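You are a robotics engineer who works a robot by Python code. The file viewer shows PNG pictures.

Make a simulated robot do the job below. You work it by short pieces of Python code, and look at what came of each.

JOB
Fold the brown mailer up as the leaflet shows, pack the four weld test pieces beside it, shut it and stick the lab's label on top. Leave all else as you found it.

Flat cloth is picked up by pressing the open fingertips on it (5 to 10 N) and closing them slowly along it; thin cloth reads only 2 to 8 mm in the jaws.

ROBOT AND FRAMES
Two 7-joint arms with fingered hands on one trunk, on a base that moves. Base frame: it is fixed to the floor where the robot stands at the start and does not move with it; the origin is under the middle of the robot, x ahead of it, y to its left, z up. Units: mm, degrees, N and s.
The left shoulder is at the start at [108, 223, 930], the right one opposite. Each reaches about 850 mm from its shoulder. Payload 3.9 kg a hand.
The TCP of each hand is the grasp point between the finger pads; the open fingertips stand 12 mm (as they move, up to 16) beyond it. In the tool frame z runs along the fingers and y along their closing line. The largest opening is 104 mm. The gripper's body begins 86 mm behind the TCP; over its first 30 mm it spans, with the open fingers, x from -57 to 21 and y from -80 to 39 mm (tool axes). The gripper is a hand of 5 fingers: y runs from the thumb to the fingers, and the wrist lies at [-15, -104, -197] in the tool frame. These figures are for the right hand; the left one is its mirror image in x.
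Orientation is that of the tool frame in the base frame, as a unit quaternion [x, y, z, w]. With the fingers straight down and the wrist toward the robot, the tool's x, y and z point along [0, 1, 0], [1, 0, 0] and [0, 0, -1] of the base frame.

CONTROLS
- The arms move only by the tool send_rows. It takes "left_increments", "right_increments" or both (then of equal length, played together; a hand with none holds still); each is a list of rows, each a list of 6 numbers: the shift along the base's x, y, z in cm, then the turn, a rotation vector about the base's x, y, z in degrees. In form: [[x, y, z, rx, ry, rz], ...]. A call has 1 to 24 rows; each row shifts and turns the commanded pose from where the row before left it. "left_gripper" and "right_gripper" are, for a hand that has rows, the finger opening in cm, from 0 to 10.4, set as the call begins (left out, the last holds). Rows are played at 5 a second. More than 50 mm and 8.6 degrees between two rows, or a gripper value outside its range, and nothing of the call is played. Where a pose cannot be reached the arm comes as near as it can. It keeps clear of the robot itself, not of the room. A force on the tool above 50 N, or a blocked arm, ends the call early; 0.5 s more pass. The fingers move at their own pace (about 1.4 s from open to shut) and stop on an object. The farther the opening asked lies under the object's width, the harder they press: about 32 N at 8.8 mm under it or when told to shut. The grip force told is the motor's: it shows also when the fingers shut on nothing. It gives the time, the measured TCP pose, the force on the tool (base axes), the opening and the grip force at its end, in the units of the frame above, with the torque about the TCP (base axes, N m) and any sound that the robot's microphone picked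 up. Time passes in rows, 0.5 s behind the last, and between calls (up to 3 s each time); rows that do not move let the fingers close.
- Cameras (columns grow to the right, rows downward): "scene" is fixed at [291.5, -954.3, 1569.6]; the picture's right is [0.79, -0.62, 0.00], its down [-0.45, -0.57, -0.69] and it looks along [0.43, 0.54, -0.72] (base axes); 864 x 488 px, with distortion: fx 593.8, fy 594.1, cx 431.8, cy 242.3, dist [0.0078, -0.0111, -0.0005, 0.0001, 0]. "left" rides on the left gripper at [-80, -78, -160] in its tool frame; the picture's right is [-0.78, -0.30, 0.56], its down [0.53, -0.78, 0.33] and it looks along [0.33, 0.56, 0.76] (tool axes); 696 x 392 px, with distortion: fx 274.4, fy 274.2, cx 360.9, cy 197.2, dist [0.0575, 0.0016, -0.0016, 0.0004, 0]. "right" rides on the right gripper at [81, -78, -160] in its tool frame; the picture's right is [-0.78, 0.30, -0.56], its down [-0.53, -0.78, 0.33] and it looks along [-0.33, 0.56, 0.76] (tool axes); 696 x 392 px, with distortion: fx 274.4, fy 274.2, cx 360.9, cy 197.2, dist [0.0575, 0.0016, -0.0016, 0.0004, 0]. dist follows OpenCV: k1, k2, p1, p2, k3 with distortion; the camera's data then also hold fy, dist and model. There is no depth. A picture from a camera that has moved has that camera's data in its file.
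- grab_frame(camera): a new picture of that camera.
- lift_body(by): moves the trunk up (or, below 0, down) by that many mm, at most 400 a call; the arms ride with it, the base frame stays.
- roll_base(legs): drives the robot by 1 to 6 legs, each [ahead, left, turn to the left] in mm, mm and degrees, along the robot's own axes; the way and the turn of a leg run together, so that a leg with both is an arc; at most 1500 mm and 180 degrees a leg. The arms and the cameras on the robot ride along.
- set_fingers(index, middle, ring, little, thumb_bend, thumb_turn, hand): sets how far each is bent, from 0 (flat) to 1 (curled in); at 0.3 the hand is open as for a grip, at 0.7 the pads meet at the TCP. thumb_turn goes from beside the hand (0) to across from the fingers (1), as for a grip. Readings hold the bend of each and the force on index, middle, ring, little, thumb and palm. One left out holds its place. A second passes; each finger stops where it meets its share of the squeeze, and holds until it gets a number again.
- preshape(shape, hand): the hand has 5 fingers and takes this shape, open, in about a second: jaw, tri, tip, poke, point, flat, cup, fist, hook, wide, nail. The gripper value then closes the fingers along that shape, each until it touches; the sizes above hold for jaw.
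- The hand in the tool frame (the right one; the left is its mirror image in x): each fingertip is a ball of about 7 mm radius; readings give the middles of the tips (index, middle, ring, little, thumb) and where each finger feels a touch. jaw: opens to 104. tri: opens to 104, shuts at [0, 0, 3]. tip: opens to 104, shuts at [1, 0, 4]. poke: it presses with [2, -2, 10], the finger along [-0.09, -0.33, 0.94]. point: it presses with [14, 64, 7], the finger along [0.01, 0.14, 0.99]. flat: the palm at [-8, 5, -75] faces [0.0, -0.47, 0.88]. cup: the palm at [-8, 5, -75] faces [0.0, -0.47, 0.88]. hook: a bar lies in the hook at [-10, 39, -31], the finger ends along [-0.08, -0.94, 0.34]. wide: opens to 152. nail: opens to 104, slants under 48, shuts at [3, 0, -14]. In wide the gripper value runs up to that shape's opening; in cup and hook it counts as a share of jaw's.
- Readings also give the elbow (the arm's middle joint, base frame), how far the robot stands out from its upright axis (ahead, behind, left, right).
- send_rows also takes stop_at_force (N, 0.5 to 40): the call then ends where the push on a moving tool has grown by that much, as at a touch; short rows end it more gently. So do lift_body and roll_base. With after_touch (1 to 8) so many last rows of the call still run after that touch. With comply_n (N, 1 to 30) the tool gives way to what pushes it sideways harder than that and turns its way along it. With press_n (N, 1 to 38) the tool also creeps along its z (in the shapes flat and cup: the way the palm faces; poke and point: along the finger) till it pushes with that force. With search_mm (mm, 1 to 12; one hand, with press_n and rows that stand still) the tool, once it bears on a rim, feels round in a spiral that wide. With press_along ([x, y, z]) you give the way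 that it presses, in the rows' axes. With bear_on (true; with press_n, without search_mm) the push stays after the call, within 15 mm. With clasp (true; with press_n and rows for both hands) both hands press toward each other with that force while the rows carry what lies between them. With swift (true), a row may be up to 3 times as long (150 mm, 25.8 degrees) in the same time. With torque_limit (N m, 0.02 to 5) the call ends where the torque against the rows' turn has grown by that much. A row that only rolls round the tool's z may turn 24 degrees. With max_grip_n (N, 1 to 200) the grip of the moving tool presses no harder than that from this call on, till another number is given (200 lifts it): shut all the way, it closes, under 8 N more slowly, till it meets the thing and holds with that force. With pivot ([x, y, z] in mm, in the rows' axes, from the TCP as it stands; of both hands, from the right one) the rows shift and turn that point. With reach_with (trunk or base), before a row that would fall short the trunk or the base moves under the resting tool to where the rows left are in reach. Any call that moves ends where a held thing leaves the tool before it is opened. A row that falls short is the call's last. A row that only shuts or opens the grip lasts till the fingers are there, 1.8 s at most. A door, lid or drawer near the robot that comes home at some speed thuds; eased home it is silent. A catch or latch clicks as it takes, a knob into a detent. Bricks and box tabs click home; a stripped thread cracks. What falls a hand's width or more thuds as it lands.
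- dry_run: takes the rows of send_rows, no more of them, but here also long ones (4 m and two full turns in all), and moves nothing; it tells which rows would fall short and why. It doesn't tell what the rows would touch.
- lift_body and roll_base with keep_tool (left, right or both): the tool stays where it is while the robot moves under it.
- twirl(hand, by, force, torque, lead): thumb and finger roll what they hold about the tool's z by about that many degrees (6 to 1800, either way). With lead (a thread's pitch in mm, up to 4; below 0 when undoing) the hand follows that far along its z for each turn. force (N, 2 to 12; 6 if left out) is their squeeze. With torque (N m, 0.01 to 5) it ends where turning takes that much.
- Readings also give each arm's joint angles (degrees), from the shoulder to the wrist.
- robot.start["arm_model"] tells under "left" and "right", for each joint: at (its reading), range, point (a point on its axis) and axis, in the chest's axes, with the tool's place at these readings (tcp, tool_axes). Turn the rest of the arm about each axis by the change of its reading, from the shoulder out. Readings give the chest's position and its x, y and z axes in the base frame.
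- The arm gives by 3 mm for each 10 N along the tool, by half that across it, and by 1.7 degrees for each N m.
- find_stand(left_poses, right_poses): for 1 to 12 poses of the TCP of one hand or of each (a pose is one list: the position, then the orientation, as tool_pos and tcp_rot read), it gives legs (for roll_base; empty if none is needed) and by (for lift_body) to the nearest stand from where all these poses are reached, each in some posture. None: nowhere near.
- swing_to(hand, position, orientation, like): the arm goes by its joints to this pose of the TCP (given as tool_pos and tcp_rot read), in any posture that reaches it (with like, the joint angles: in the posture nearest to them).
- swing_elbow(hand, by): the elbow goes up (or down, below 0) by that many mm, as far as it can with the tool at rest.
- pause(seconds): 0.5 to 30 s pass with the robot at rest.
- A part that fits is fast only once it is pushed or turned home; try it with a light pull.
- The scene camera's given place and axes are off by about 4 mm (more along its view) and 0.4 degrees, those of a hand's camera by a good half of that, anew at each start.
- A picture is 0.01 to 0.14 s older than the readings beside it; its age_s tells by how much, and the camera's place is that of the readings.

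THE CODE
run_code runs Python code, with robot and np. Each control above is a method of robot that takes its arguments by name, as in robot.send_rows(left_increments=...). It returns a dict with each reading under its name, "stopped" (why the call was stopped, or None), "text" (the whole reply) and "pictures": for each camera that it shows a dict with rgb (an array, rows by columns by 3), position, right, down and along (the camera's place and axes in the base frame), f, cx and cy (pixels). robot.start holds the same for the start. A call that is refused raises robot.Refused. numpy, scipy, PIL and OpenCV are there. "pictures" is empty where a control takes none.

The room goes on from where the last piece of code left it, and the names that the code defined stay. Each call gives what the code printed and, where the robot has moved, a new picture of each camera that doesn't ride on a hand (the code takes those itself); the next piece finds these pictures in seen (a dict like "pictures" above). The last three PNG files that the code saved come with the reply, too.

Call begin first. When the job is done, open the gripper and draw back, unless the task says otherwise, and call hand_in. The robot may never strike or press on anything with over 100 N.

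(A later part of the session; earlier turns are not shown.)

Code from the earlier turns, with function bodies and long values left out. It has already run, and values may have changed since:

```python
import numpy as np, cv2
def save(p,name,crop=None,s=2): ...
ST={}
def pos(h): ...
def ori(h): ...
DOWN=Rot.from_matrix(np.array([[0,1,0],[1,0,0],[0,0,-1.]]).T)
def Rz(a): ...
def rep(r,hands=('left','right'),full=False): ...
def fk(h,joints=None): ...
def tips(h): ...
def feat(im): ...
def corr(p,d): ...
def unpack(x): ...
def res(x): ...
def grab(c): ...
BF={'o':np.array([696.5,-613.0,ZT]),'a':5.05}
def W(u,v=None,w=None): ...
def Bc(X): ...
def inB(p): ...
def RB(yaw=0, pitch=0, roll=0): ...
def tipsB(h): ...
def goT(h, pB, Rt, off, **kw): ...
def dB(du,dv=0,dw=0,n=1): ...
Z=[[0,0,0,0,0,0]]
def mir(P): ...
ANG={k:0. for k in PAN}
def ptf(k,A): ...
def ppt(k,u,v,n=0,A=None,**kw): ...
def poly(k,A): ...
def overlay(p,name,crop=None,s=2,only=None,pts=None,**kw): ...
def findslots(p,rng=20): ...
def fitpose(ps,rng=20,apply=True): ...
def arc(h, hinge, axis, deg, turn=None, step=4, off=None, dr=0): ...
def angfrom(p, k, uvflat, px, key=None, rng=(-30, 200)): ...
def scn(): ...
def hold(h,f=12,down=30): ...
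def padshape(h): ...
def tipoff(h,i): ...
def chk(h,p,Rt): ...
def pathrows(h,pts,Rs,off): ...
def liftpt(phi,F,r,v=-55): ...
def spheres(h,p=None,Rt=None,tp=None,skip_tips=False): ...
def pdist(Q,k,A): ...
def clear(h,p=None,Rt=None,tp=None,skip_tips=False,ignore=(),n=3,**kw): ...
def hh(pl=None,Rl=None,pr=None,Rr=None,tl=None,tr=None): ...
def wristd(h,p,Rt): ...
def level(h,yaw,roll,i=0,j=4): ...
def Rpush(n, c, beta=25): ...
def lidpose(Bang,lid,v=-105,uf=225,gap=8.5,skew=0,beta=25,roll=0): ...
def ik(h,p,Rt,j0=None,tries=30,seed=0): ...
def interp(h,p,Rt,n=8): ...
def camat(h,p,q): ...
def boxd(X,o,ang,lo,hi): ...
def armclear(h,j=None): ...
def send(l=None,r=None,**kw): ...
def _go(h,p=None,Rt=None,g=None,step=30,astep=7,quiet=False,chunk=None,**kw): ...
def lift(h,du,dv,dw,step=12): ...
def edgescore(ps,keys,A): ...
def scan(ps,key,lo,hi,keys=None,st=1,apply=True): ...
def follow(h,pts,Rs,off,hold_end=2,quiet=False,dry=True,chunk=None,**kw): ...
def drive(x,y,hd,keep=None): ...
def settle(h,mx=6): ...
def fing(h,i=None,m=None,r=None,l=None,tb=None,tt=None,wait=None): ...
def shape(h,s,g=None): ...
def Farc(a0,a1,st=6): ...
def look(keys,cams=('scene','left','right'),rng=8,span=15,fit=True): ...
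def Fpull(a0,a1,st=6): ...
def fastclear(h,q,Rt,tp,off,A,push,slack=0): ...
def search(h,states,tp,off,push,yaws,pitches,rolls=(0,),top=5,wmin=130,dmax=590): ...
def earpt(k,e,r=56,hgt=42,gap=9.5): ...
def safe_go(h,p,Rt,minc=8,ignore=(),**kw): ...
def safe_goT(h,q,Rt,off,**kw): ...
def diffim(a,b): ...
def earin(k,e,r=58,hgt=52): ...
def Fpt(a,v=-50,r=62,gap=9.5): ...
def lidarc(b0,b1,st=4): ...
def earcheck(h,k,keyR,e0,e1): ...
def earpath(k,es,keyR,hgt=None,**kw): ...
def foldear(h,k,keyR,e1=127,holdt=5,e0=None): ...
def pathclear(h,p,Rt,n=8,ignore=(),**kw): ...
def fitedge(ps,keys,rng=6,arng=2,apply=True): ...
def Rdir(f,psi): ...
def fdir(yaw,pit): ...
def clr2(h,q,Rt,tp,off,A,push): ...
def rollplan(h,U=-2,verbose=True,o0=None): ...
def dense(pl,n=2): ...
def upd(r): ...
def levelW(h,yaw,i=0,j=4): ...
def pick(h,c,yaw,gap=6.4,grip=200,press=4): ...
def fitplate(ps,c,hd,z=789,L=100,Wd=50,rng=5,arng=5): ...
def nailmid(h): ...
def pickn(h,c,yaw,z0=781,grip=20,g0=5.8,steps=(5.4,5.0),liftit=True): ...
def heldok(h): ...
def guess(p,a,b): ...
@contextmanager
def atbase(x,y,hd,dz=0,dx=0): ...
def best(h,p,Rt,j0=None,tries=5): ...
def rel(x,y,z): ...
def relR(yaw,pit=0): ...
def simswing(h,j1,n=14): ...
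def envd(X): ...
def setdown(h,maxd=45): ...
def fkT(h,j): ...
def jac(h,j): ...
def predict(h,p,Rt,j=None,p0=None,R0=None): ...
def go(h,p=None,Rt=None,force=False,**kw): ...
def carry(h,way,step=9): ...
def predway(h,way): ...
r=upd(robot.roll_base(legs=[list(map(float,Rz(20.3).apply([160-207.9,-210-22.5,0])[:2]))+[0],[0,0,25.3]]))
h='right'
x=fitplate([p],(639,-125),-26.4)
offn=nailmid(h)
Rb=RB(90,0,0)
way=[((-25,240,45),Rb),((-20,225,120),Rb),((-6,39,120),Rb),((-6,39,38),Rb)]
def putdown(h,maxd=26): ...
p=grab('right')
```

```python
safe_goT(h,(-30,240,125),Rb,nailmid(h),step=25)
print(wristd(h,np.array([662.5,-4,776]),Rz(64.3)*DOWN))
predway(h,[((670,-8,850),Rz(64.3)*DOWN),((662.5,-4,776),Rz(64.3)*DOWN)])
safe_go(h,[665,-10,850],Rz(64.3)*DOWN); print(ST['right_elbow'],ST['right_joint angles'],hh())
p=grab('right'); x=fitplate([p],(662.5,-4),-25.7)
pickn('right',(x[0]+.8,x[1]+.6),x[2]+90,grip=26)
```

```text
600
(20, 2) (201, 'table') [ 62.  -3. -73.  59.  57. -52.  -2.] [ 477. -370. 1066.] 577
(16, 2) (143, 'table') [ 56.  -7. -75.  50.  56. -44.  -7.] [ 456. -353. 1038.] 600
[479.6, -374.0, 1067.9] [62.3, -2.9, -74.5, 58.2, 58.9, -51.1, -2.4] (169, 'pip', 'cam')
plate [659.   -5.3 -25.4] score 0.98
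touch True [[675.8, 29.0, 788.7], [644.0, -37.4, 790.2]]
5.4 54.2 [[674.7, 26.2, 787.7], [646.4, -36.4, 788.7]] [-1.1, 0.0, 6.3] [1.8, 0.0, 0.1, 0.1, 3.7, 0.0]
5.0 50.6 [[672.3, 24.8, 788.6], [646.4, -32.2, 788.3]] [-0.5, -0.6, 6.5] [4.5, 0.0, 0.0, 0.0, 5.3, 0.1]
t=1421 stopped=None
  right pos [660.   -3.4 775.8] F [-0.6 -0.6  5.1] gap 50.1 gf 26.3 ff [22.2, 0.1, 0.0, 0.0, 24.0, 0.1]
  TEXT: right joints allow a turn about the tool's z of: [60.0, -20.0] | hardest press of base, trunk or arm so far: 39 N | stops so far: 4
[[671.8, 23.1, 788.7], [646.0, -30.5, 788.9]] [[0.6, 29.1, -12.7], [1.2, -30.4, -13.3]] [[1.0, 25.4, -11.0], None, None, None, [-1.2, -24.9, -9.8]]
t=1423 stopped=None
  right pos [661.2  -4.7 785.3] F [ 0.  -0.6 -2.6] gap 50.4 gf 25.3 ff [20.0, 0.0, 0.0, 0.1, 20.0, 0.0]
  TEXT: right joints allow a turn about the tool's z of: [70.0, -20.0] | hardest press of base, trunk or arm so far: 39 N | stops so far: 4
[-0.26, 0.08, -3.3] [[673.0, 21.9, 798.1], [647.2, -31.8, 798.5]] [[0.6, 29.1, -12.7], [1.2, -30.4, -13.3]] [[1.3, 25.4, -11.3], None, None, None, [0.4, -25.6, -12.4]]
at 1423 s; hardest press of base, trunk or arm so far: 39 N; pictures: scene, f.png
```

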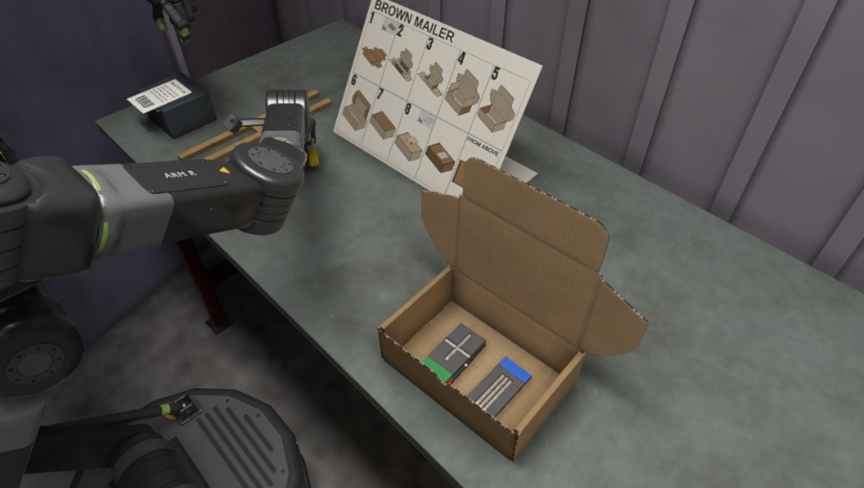

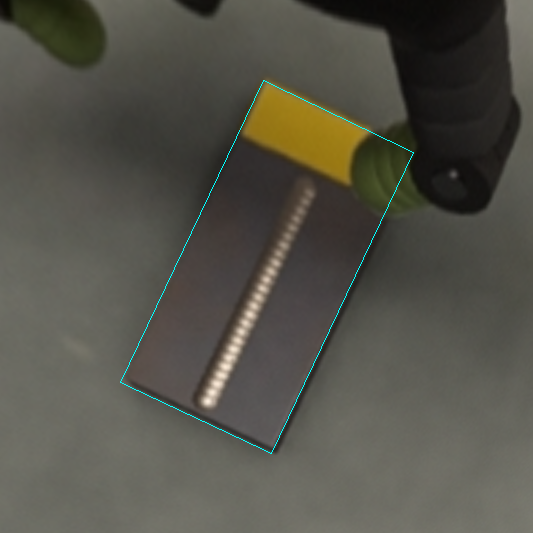

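```python
send(r=[[0,0,.5,0,0,0]]*5,quiet=True); heldok(h)
carry(h,[((560,-215,823),95)])
r=upd(robot.roll_base(legs=[[0,-150,0]])); rep(r); heldok(h); print(ST['robot x, y, heading'],Bc(pos(h)))
offn=nailmid(h)
way=[((-22,230,120),Rb),((-5,-44,120),Rb),((-5,-44,38),Rb)]
predway(h,[(W(q)-Rt.apply(offn),Rt) for q,Rt in way])
print(clear(h,W(-5,-44,19)-Rb.apply(offn),Rb,ignore=('floor','table'),n=3))
for q,Rt in way:
    safe_goT(h,q,Rt,offn,step=9,astep=2.5,minc=3); heldok(h)
putdown(h,28)
safe_goT(h,(-20,-35,125),Rb,nailmid(h),step=20,minc=3)
p=grab('right'); save(p,'l.png')
```

```text
touch [-0.2, 25.3, -11.0] [0.1, -25.0, -11.8] gap 50.4 F [0.9, -0.1, -3.1]
  touch [0.2, 25.2, -11.0] [-0.2, -24.0, -11.8] gap 46.3 F [-0.3, 0.0, -3.0]
[60.5, 34.8, -86.5, 94.9, 86.3, -47.4, -38.7] [449.9, -581.6, 1076.9] [(173, 'table'), (280, 'leaflet')]
t=1433 stopped=None
  left pos [ 573.1   63.8 1012. ] F [ 0.  -0.1  0.2] gap 59.2 gf 0.1 ff [0.1, 0.1, 0.0, 0.0, 0.0, 0.1]
  right pos [ 571.4 -365.2  809.8] F [ 1.2  0.4 -2.2] gap 46.3 gf 25.9 ff [21.6, 0.0, 0.0, 0.0, 21.6, 0.1]
  TEXT: hardest press of base, trunk or arm so far: 39 N | stops so far: 4
  touch [-0.4, 25.1, -10.9] [-0.4, -24.8, -11.6] gap 46.3 F [1.2, 0.4, -2.2]
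[171.9, -362.4, 4.8] [-14.3 259.9  28.8]
(51, 4) (186, 'table') [ 67.  41. -83. 103.  95. -57. -43.] [ 462. -761. 1118.] 429
(40, 6) (252, 'table') [ 64.  63. -74.  79. 118. -75. -89.] [ 382. -850. 1148.] 518
(41, 6) (172, 'table') [ 57.  58. -76.  71. 117. -69. -97.] [ 390. -833. 1116.] 545
[(6, 'iR', 'tm'), (12, 'eFR', 'tm'), (13, 'bR', 'tm')]
  touch [0.6, 25.1, -11.0] [-0.7, -25.1, -10.7] gap 46.3 F [-0.2, 0.7, -4.1]
  touch [0.2, 25.0, -10.9] [-0.6, -25.3, -9.6] gap 46.3 F [-0.1, 0.6, -3.3]
  touch [-0.3, 25.5, -11.1] [-0.6, -24.4, -9.5] gap 46.3 F [1.1, 1.2, -3.8]
[[-4.8, -16.2, 20.4], [-5.5, -74.8, 21.1]] [-1.1, 0.1, -2.6]
[[-5.1, -16.1, 20.2], [-5.7, -74.7, 20.9]] [0.3, -0.2, 0.1]
[0.3, 0.9, 0.8] [0.0, 0.1, 0.0, 0.0, 0.1, 0.0]
at 1456 s; hardest press of base, trunk or arm so far: 39 N; pictures: scene, l.png
```

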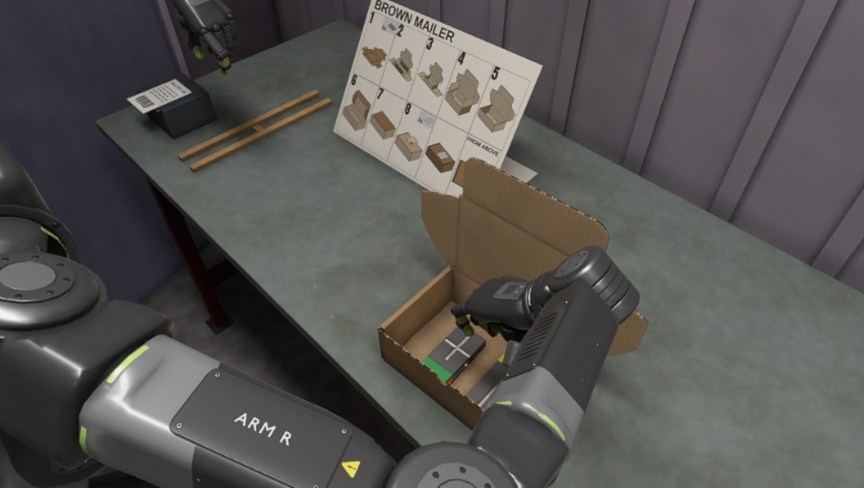

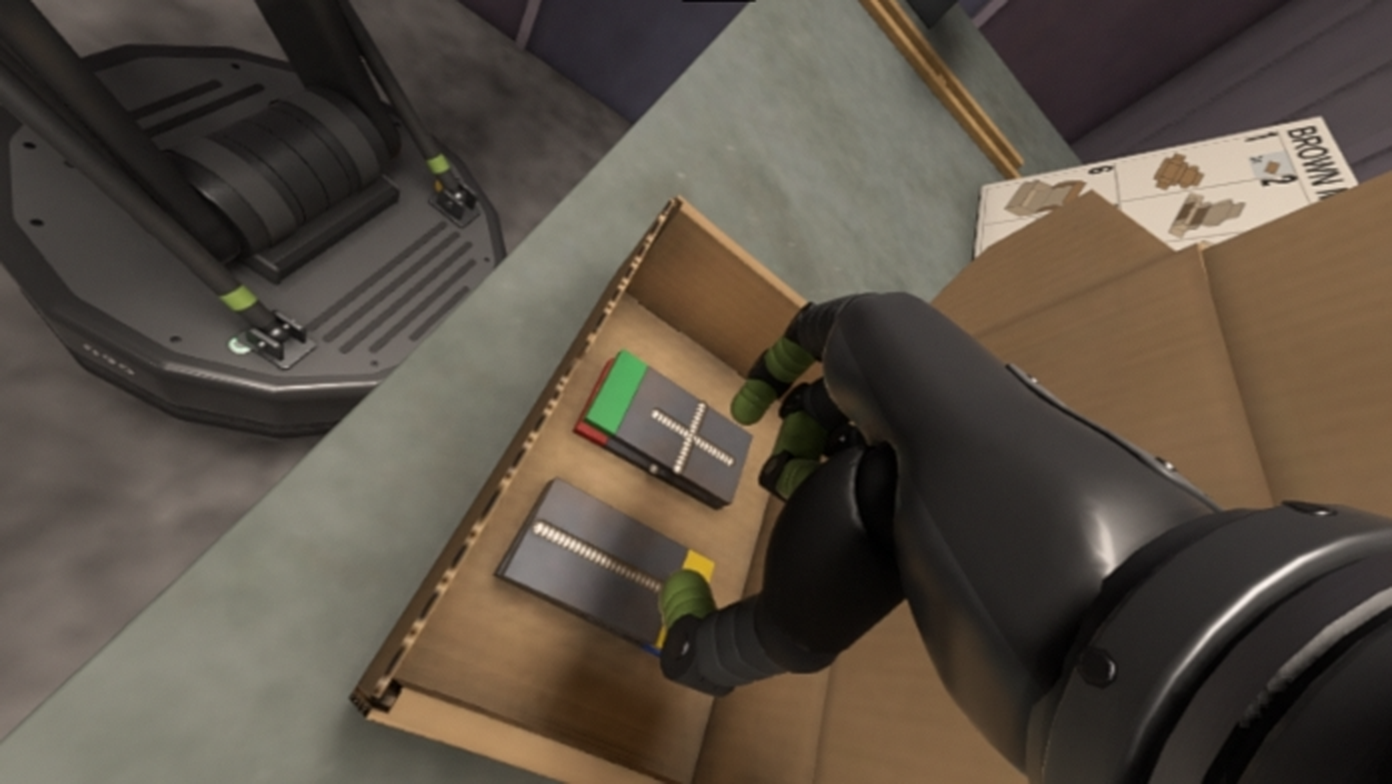

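```python
safe_goT(h,(-70,-120,150),Rb,nailmid(h),step=25)
b=W(-455,0,0); print(b)
r=upd(robot.roll_base(legs=[list(map(float,Rz(-4.8).apply([b[0]-171.9,b[1]+362.4,0])[:2]))+[0],[0,0,6.2]],keep_tool='right')); rep(r)
print(ST['robot x, y, heading'],armclear('left'),armclear('right'))
shape('left','point'); shape('right','point')
for s in ('left','right'): print(ST[s+'_elbow'],ST[s+'_joint angles'],ST[s+'_fingertips'])
ps=[grab(c) for c in ('scene','right','left')]
fitedge(ps,['floor','F','B','oR','oL','bL','bR','lid'],3,1); scan(ps,'lid',-10,10,['lid','wL','wR','flap'],.5); print(BF)
overlay(ps[0],'o.png',(250,120,730,488),2.5);
```

```text
[ 188.4 -704.5  781. ]
t=1466 stopped=None
  left pos [ 540.8 -236.8 1010.7] F [ 0.2 -0.4  0.8] gap 59.2 gf 0.0 ff [0.0, 0.0, 0.0, 0.1, 0.0, 0.0]
  right pos [ 588.7 -747.1  924.6] F [-0.1  0.  -0.3] gap 59.0 gf 0.0 ff [0.0, 0.0, 0.1, 0.0, 0.0, 0.0]
  TEXT: hardest press of base, trunk or arm so far: 39 N | stops so far: 4
[192.5, -705.0, 11.4] [(372, 'table'), (405, 'leaflet')] [(221, 'neigh'), (226, 'machines')]
[223.7, -159.2, 1216.6] [91.3, 71.1, -91.9, 81.1, -53.3, 80.0, 101.1] [[-14.1, 62.0, 0.1], [9.3, -6.8, -57.8], [25.4, -9.9, -62.5], [37.9, -10.4, -66.5], [-18.0, 31.0, -27.5]]
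[494.7, -1120.7, 1133.8] [67.8, 51.7, -78.3, 110.1, 96.7, -58.5, -39.0] [[14.2, 63.1, -0.2], [-9.9, -7.0, -57.2], [-25.3, -9.8, -62.5], [-37.2, -8.8, -66.9], [18.2, 30.3, -27.2]]
fitedge [-0.8 -1.2  0. ] score 0.55 from 0.53
lid -1.5 score 0.36 next 0.16
{'o': array([ 634.5, -618.9,  781. ]), 'a': np.float64(11.052515839978613)}
at 1471 s; hardest press of base, trunk or arm so far: 39 N; pictures: scene, o.png
```

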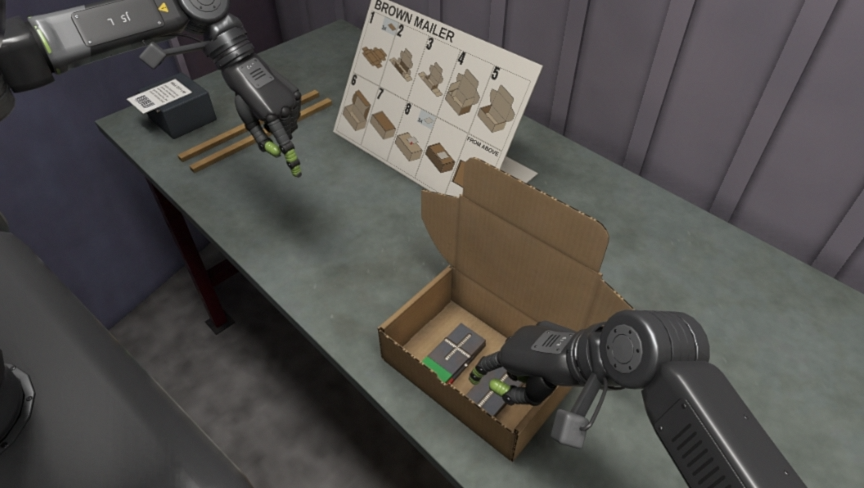

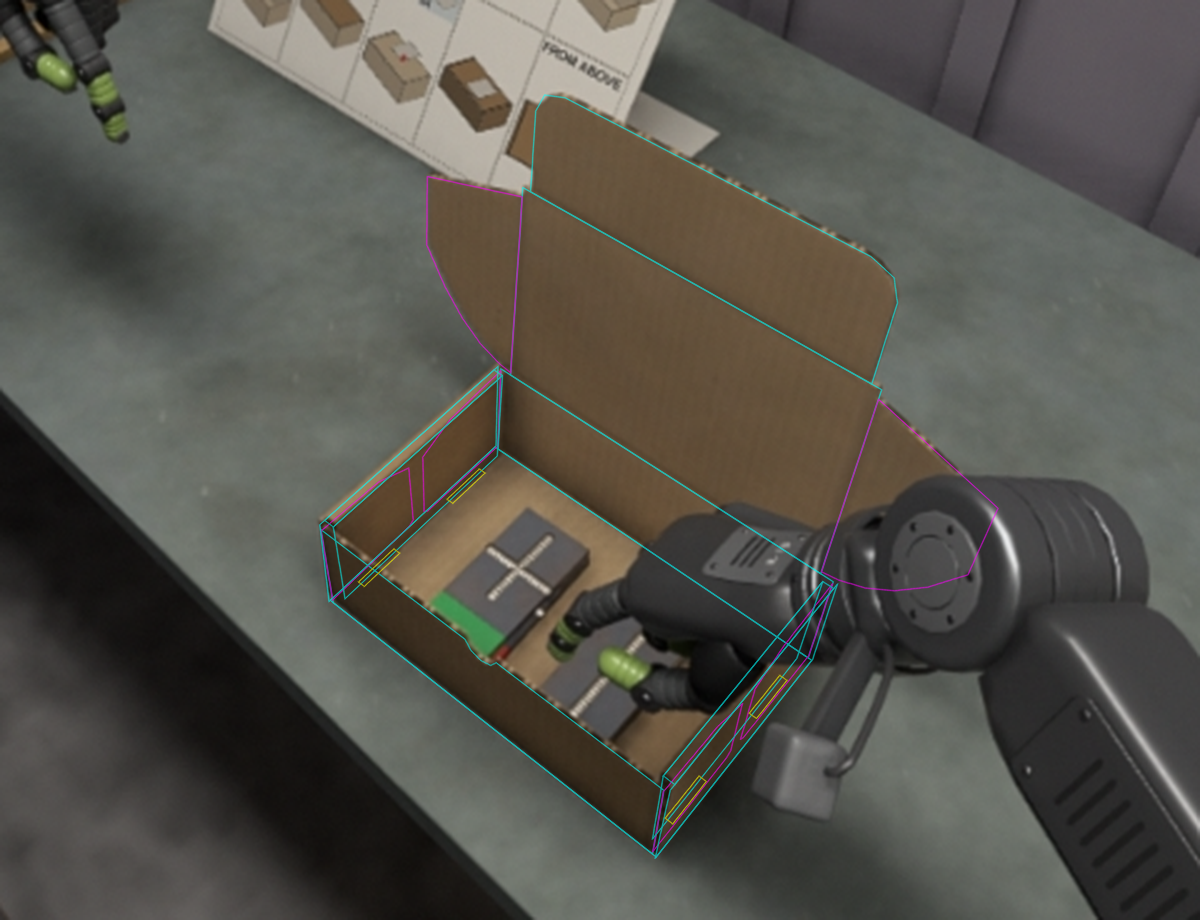

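```python
def srch(h,states,push,yaws,pits,psis,top=8,tp=None):
    tp=np.array(ST[h+'_fingertips']) if tp is None else tp; off=tp[0]; out=[]
    for yaw in yaws:
      for pit in pits:
        for psi in psis:
            Rt=Rdir(fdir(yaw,pit),psi); rs=[clr2(h,q,Rt,tp,off,A,push) for q,A in states]
            c=min(r[0] for r in rs); wd=[r[1] for r in rs]
            out.append((min(c[0],14)-max(0,max(wd)-570)*.2-max(0,320-min(wd))*.2+c[0]*.02,(yaw,pit,psi),round(c[0]),c[1:],min(wd),max(wd),rs[0][2].round()))
    out.sort(key=lambda x:-x[0])
    for o in out[:top]:
        Rt=Rdir(fdir(*o[1][:2]),o[1][2]); mm,cc,j=predict(h,W(states[0][0])-Rt.apply(off),Rt); print(o[1:],mm,cc,j.round())
qs=ppt('lid',283,10,8.5)
srch('right',[(qs,dict(ANG,flap=a)) for a in (0,98)],['lid'],(0,20,40,55),(-25,-10,0,10),(0,30,60,90,120),10)
print()
srch('left',[(ppt('flap',372,78,-8.5,flap=a),dict(ANG,flap=a)) for a in (0,35,70,98)],['flap'],(-100,-85,-70),(0,15,30,45),(-120,-90,-60,-30,0),10)
```

```text
((55, -10, 90), 20, ('flap', 'ttip'), 432, 432, array([-170.,  -49.,  143.])) (19, 2) (91, 'table') [ -3.  -4. -24. 103. 136.   8. -45.]
((40, -10, 90), 18, ('flap', 'tip_ip'), 458, 458, array([-176.,   17.,  143.])) (-13, 2) (88, 'table') [-12. -36.  -7.  99. 114.  -6. -53.]
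((55, 10, 60), 17, ('flap', 'pip'), 436, 436, array([-153.,  -90.,  133.])) (44, 4) (84, 'table') [ 15.  23. -51. 102. 106.  29. -22.]
((40, 10, 60), 16, ('flap', 'pip'), 447, 447, array([-171.,  -27.,  133.])) (3, 2) (84, 'table') [ -9. -20. -12. 101.  24.   1.  16.]
((0, 10, 60), 16, ('flap', 'pip'), 557, 557, array([-137.,  140.,  133.])) (-40, 2) (91, 'table') [  1. -63.  19.  73.  -9.  48.   9.]
((20, 10, 60), 16, ('flap', 'pip'), 491, 491, array([-169.,   60.,  133.])) (-22, 2) (91, 'table') [-12. -45.  -3.  91.  -2.  21.  18.]
((55, 0, 90), 15, ('flap', 'mcp'), 404, 404, array([-174.,  -55.,  177.])) (33, 5) (122, 'table') [ 24.  25. -63. 109. 131.  48. -10.]
((40, 0, 90), 13, ('flap', 'tip_ip'), 430, 430, array([-183.,   12.,  177.])) (36, 5) (115, 'table') [ 31.  17. -73. 104. 128.  72.  -7.]
((55, -25, 120), 12, ('flap', 'ttip'), 403, 403, array([-171.,  -65.,  175.])) (-1, 5) (101, 'table') [  1.   4. -29. 109. 162.  16. -30.]
((40, -25, 120), 12, ('flap', 'ttip'), 426, 426, array([-182.,    2.,  175.])) (0, 2) (90, 'table') [ -9. -23. -18. 105. 152.  10. -48.]

((-100, 45, -30), 5, ('flap', 'ttip'), 494, 545, array([ 82., 336., 321.])) (36, 6) (267, 'leaflet') [ 74.  45. -82.  70. -18.  57. 110.]
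((-100, 45, -60), 5, ('flap', 'mid'), 408, 460, array([  6., 313., 357.])) (21, 7) (302, 'table') [ 83.  56. -92.  95. -31.  29. 151.]
((-85, 45, 0), 5, ('flap', 'pip'), 514, 565, array([102., 336., 316.])) (36, 6) (249, 'leaflet') [ 72.  41. -78.  63. -18.  63.  87.]
((-100, 30, -60), 5, ('flap', 'pip'), 430, 477, array([  7., 322., 299.])) (36, 6) (245, 'table') [ 70.  55. -84.  90. -10.  33. 132.]
((-100, 30, -120), 4, ('flap', 'mid'), 339, 405, array([-36., 245., 443.])) (-94, 7) (373, 'table') [ 114.   51. -119.  110.  -74.   25.  266.]
((-100, 15, -120), 4, ('flap', 'pip'), 356, 414, array([-30., 278., 401.])) (-63, 7) (342, 'table') [ 105.   56. -116.  106.  -41.   19.  235.]
((-100, 30, -30), 4, ('flap', 'ttip'), 516, 562, array([ 82., 334., 256.])) (36, 6) (201, 'table') [ 66.  41. -78.  63.  -5.  62. 101.]
((-100, 30, -90), 4, ('flap', 'pip'), 361, 414, array([-36., 289., 367.])) (-22, 7) (311, 'table') [  94.   59. -107.  106.  -39.   14.  194.]
((-100, 45, -120), 4, ('flap', 'mid'), 329, 399, array([-43., 202., 474.])) (-111, 7) (374, 'table') [ 111.   47. -109.  112.  -96.   43.  283.]
((-100, 15, -60), 4, ('flap', 'pip'), 453, 494, array([  6., 316., 241.])) (35, 6) (187, 'table') [ 60.  51. -79.  85.   8.  39. 120.]
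at 1471 s; hardest press of base, trunk or arm so far: 39 N; pictures: none, as the robot has not moved
```

```python
Rs_=Rdir(fdir(55,5),72); offr=tipoff('right',0); qs=ppt('lid',283,10,9.5)
safe_goT('right',(-40,-40,190),ori('right'),offr)
safe_goT('right',qs+[-70,-20,0],Rs_,offr)
safe_goT('right',qs,Rs_,offr,minc=-1,step=12)
print(ST['right_joint angles'],ST['right_elbow'],armclear('right'),tipsB('right')[0],qs)
Rp=Rdir(fdir(-100,30),-60); offl=tipoff('left',0); q0=ppt('flap',372,78,-8.5)
safe_goT('left',q0+[14,130,30],Rp,offl)
safe_goT('left',q0+[14,0,0],Rp,offl,minc=5,step=15)
print(ST['left_joint angles'],ST['left_elbow'],armclear('left'))
ps=[grab(c) for c in ('scene','right','left')]
overlay(ps[0],'o.png',(330,80,730,420),3); overlay(ps[2],'l.png',(0,0,696,392),2);
```

```text
[27.6, 25.8, -69.9, 102.9, 113.5, 48.0, -9.6] [413.6, -1014.8, 949.5] [(91, 'table'), (148, 'neigh')] [ 73.   10.2 205.5] [ 74.5  10.  205.8]
Traceback (most recent call last):
  File "code166", line 9, in <module>
    safe_goT('left',q0+[14,0,0],Rp,offl,minc=5,step=15)
    ~~~~~~~~^^^^^^^^^^^^^^^^^^^^^^^^^^^^^^^^^^^^^^^^^^^
  File "code65", line 10, in safe_goT
    def safe_goT(h,q,Rt,off,**kw): return safe_go(h,W(q)-Rt.apply(off),Rt,**kw)
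                                          ~~~~~~~^^^^^^^^^^^^^^^^^^^^^^^^^^^^^^
  File "code65", line 8, in safe_go
    if c[0][0]<minc or c[1][0]<20: raise RuntimeError('path not clear %s'%(c,))
                                   ^^^^^^^^^^^^^^^^^^^^^^^^^^^^^^^^^^^^^^^^^^^^
RuntimeError: path not clear ((0, 'flap', 'ttip'), (103, 'tip', 'tip'))
at 1485 s; hardest press of base, trunk or arm so far: 39 N; pictures: scene
```

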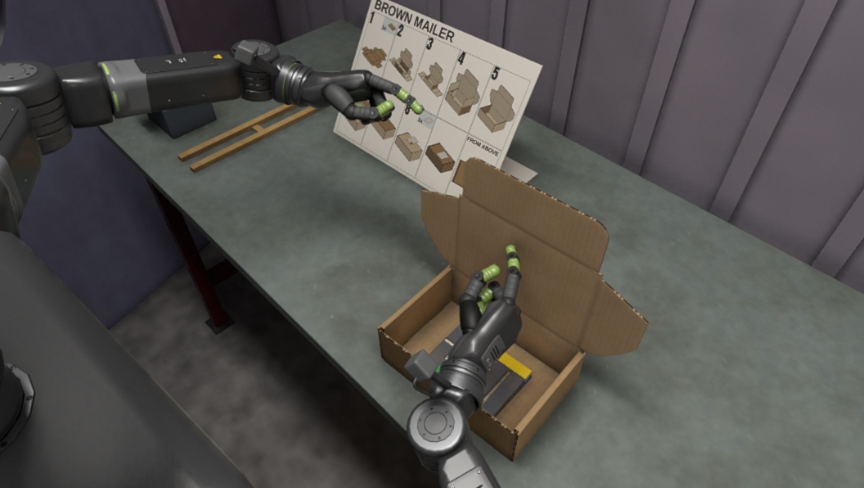

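```python
tp=np.array(ST['left_fingertips'])
for v in (78,86,90):
    print(v,[clr2('left',ppt('flap',368,v,-8.5,flap=a),Rp,tp,offl,dict(ANG,flap=a),['flap'])[0] for a in (-8,0,50,100)])
q0=ppt('flap',368,88,-8.5)
safe_goT('left',q0+[10,50,0],Rp,offl,minc=3,step=15)
safe_goT('left',q0+[7,0,0],Rp,offl,minc=3,step=10)
print(ST['left_joint angles'],ST['left_elbow'],armclear('left'))
ps=[grab(c) for c in ('scene','right','left')]
overlay(ps[0],'o.png',(330,80,730,420),3); overlay(ps[2],'l.png',(0,0,696,392),2);
```

```text
78 [(2.3944762275590357, 'flap', 'pip'), (3.197215579760954, 'flap', 'pip'), (5.56762441037627, 'flap', 'ttip'), (12.211896722314151, 'flap', 'ttip')]
86 [(4.511104255006841, 'flap', 'mid'), (5.473034398187366, 'flap', 'mid'), (11.292295834032426, 'flap', 'mid'), (13.866428565106482, 'flap', 'mid')]
90 [(5.415890891637847, 'flap', 'mid'), (6.299259404794628, 'flap', 'mid'), (11.61311491796161, 'flap', 'mid'), (13.96225850150951, 'flap', 'mid')]
[69.7, 54.0, -84.3, 87.6, -8.0, 33.6, 129.3] [303.4, -193.6, 1142.6] [(241, 'table'), (311, 'leaflet')]
at 1488 s; hardest press of base, trunk or arm so far: 39 N; pictures: scene, o.png, l.png
```

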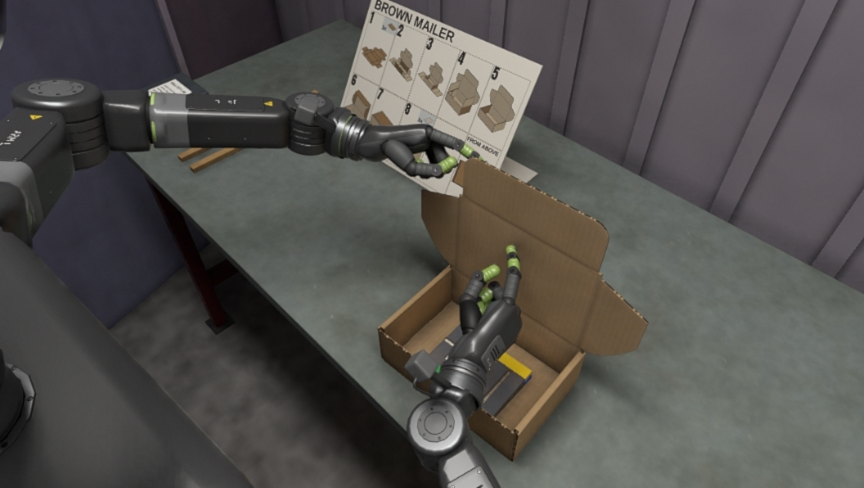

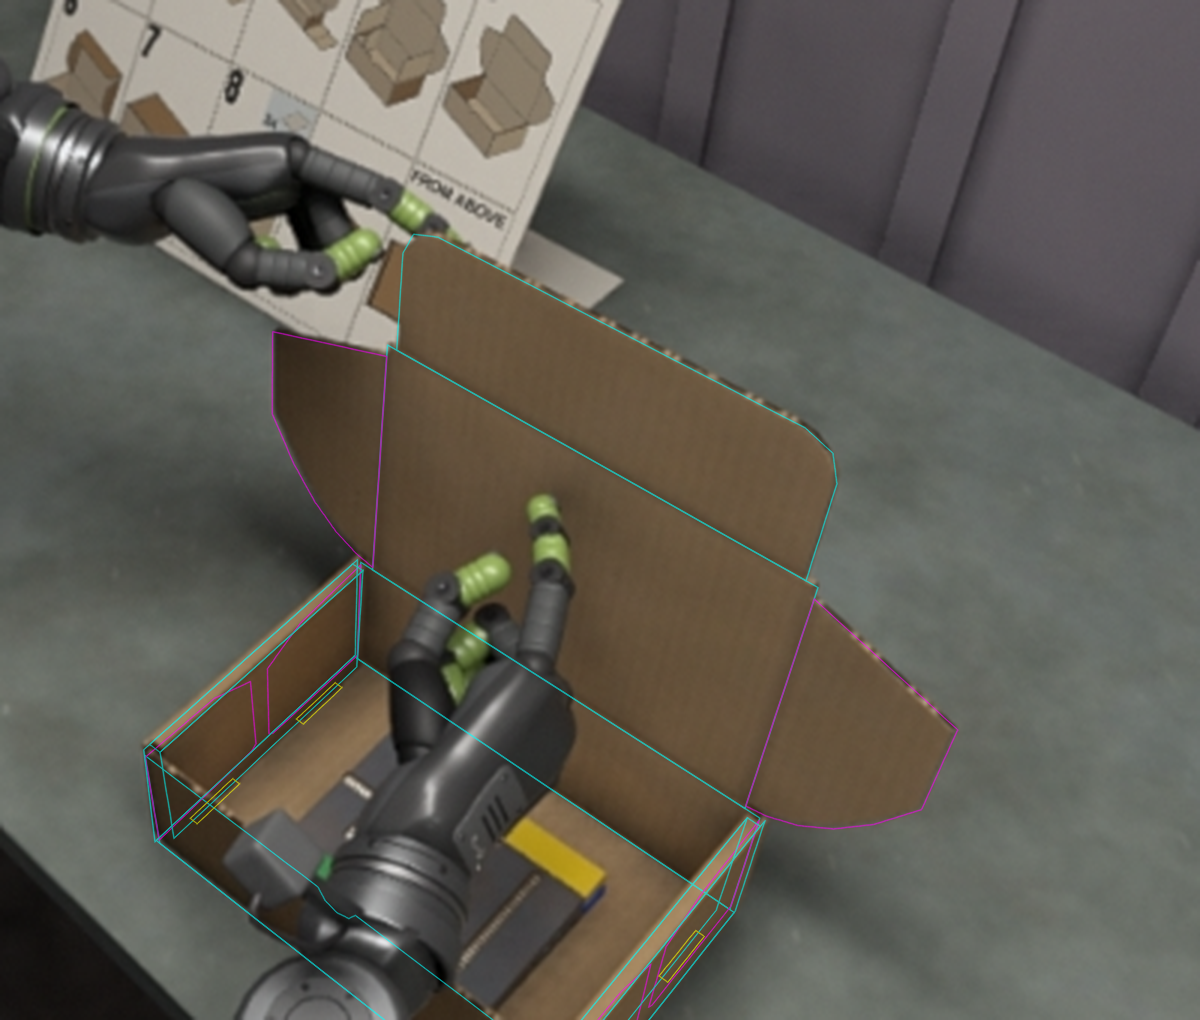

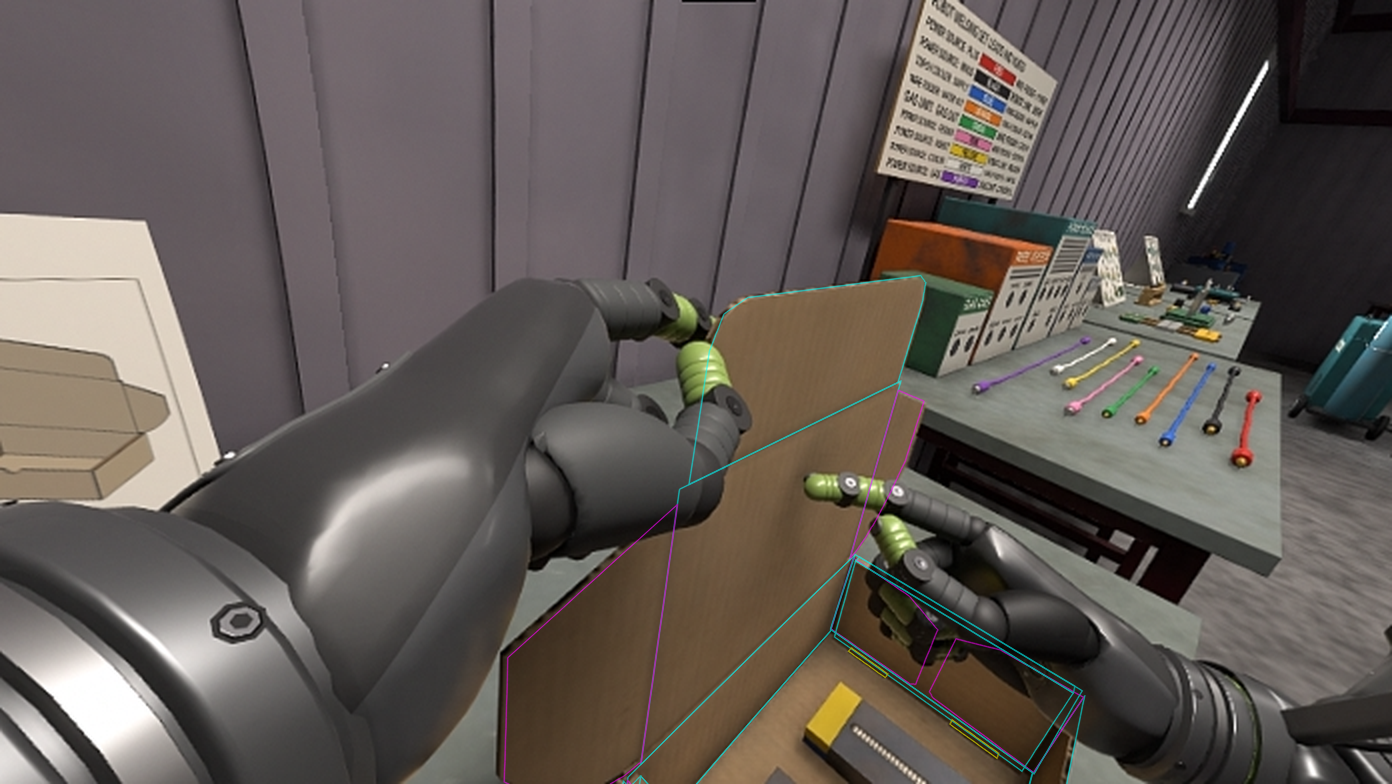

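```python
qs=ppt('lid',283,52,9.5)
goT('right',qs,Rs_,offr,step=12,quiet=True)
print(hh(pl=W(ppt('flap',368,88,-8.5,flap=95))-Rp.apply(offl),Rl=Rp))
ANG['lid']=-0.5
pts=[ppt('flap',368,88,-8.5,flap=a) for a in np.arange(0,49,6)]
r=follow('left',pts,Rp,offl,stop_at_force=9)
ANG['flap']=46
ps=[grab(c) for c in ('scene','left')]
overlay(ps[0],'o.png',(330,80,730,480),2.6); overlay(ps[1],'l.png',(0,0,696,392),2);
```

```text
(42, 'tip', 'ttip')
t=1493 stopped=None
  left pos [ 618.5 -500.5 1024.1] F [ 5.5 -0.3  1.2] gap 0.1 gf 0.1 ff [5.4, 0.0, 0.1, 0.0, 0.0, 0.1]
  right pos [ 641.9 -531.5  953.4] F [-8.9 -2.7 -0.6] gap 96.0 gf 0.1 ff [8.8, 0.0, 0.1, 0.0, 0.0, 0.0]
  TEXT: left joints allow a turn about the tool's z of: [340.0, -50.0] | hardest press of base, trunk or arm so far: 39 N | stops so far: 4
  point at [ 49.4  90.1 280.4] [(231, 'table'), (352, 'leaflet')]
at 1493 s; hardest press of base, trunk or arm so far: 39 N; pictures: scene, o.png, l.png
```

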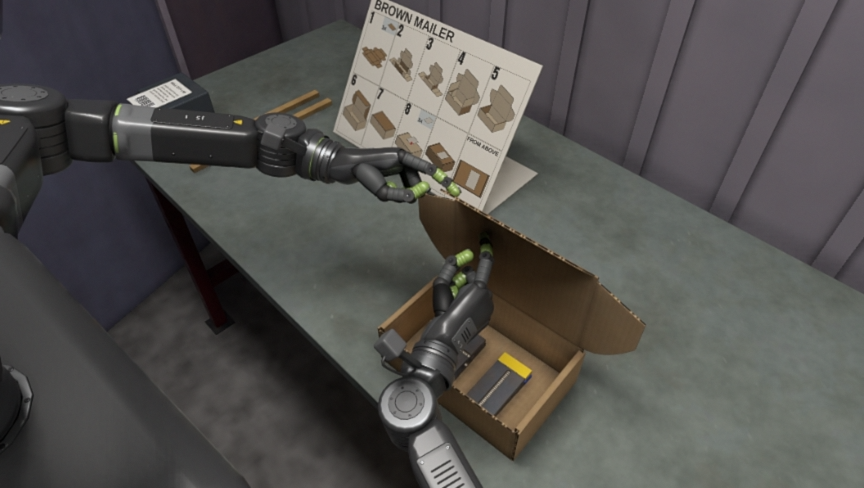

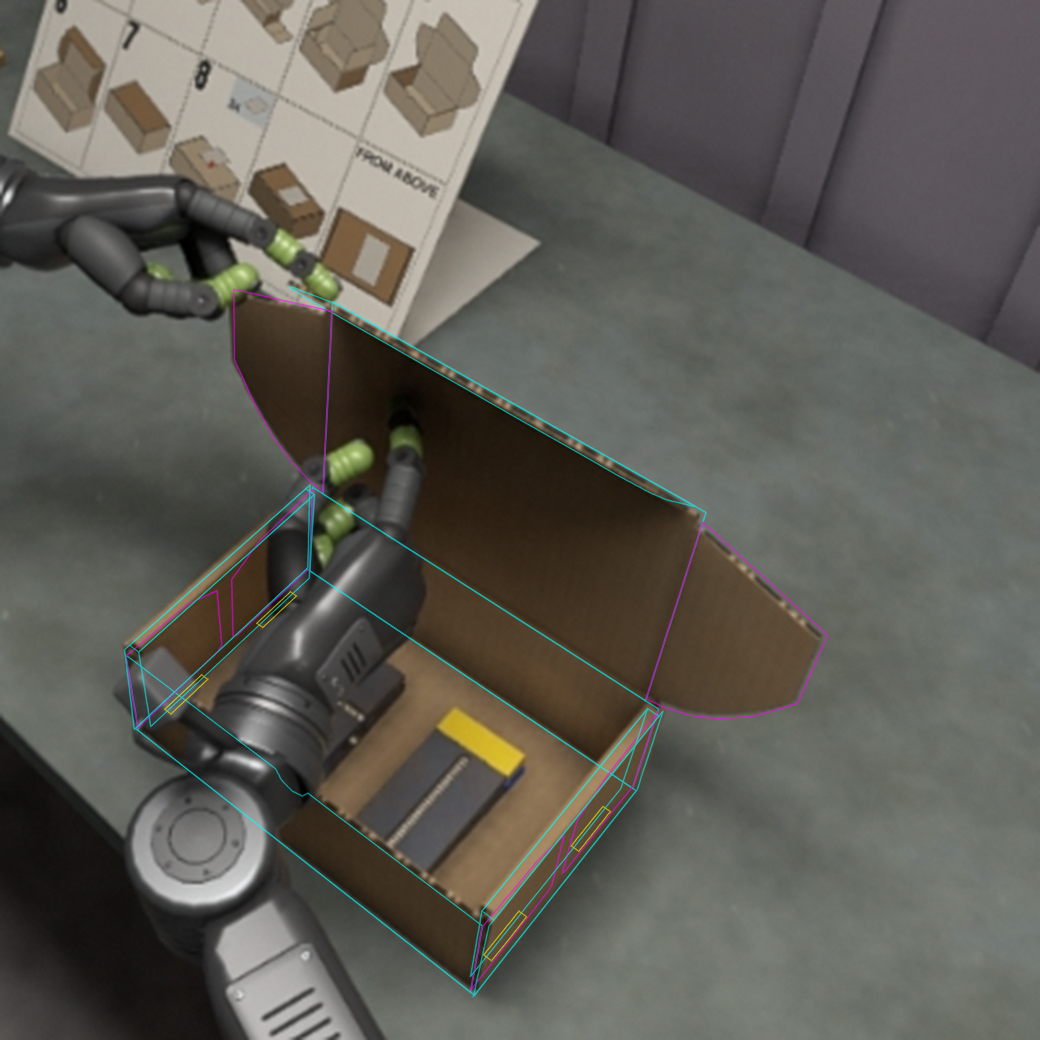

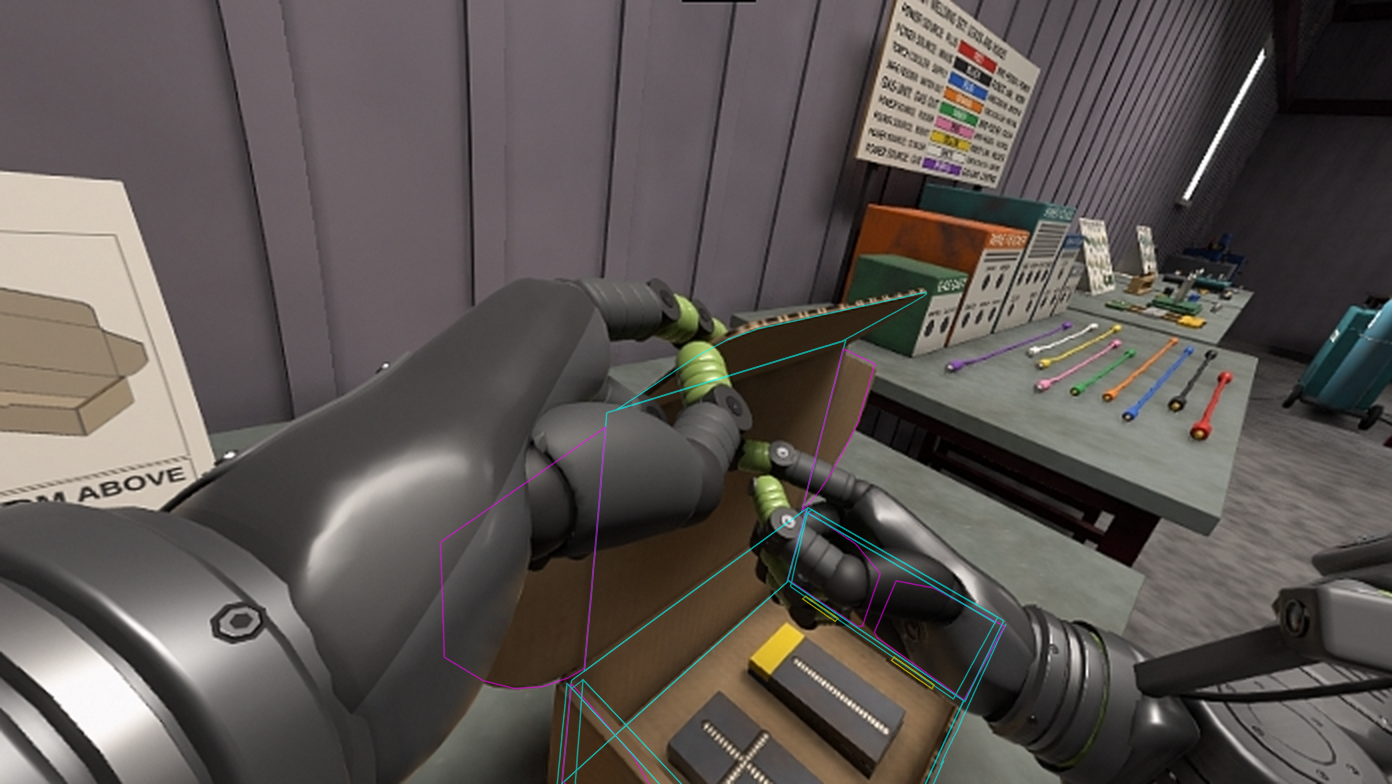

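```python
pts=[ppt('flap',368,88,-8.5,flap=a) for a in np.arange(54,97,6)]
r=follow('left',pts,Rp,offl,stop_at_force=9)
ps=[grab(c) for c in ('scene','left','right')]
scan(ps,'lid',-6,8,['lid','wL','wR'],.5); scan(ps,'flap',75,105,['flap'],.5)
overlay(ps[0],'o.png',(330,80,730,480),2.6)
upd(robot.pause(seconds=2)); print(ST['left_force'],ST['right_force'])
pts=[ppt('flap',368,88,-8.5,flap=a) for a in np.arange(85,40,-9)]
r=follow('left',pts,Rp,offl,quiet=True)
lift('left',0,70,10,step=15)
ps=[grab(c) for c in ('scene','left','right')]
fitedge(ps,['floor','F','B','oR','oL','bL','bR'],3,1)
scan(ps,'lid',-6,8,['lid','wL','wR'],.5); scan(ps,'flap',40,90,['flap'],.5); print(BF)
overlay(ps[2],'r.png',(0,0,696,392),2); overlay(ps[1],'l.png',(0,0,696,392),2);
```

```text
t=1496 stopped=None
  left pos [ 597.1 -506.1  984.2] F [1.6 0.6 3.8] gap 96.0 gf 0.0 ff [3.6, 0.0, 0.0, 0.0, 0.0, 0.0]
  right pos [ 643.6 -530.   951.6] F [-5.2  0.4 -1.8] gap 0.0 gf 0.0 ff [4.3, 0.1, 0.0, 0.1, 0.0, 0.0]
  TEXT: left joints allow a turn about the tool's z of: [330.0, -50.0] | hardest press of base, trunk or arm so far: 39 N | stops so far: 4
  point at [ 26.7  88.2 240.8] [(191, 'table'), (349, 'leaflet')]
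lid -0.5 score 0.36 next 0.23
flap 94.0 score 0.82 next 0.51
[1.7, 0.5, 2.5] [-2.4, -0.2, -1.0]
fitedge [2.2 1.9 0.3] score 0.41 from 0.35
lid -2.0 score 0.41 next 0.23
flap 65.0 score 0.83 next 0.58
{'o': array([ 636.3, -616.6,  781. ]), 'a': np.float64(11.370104770621852)}
at 1502 s; hardest press of base, trunk or arm so far: 39 N; pictures: scene, o.png, r.png, l.png
```

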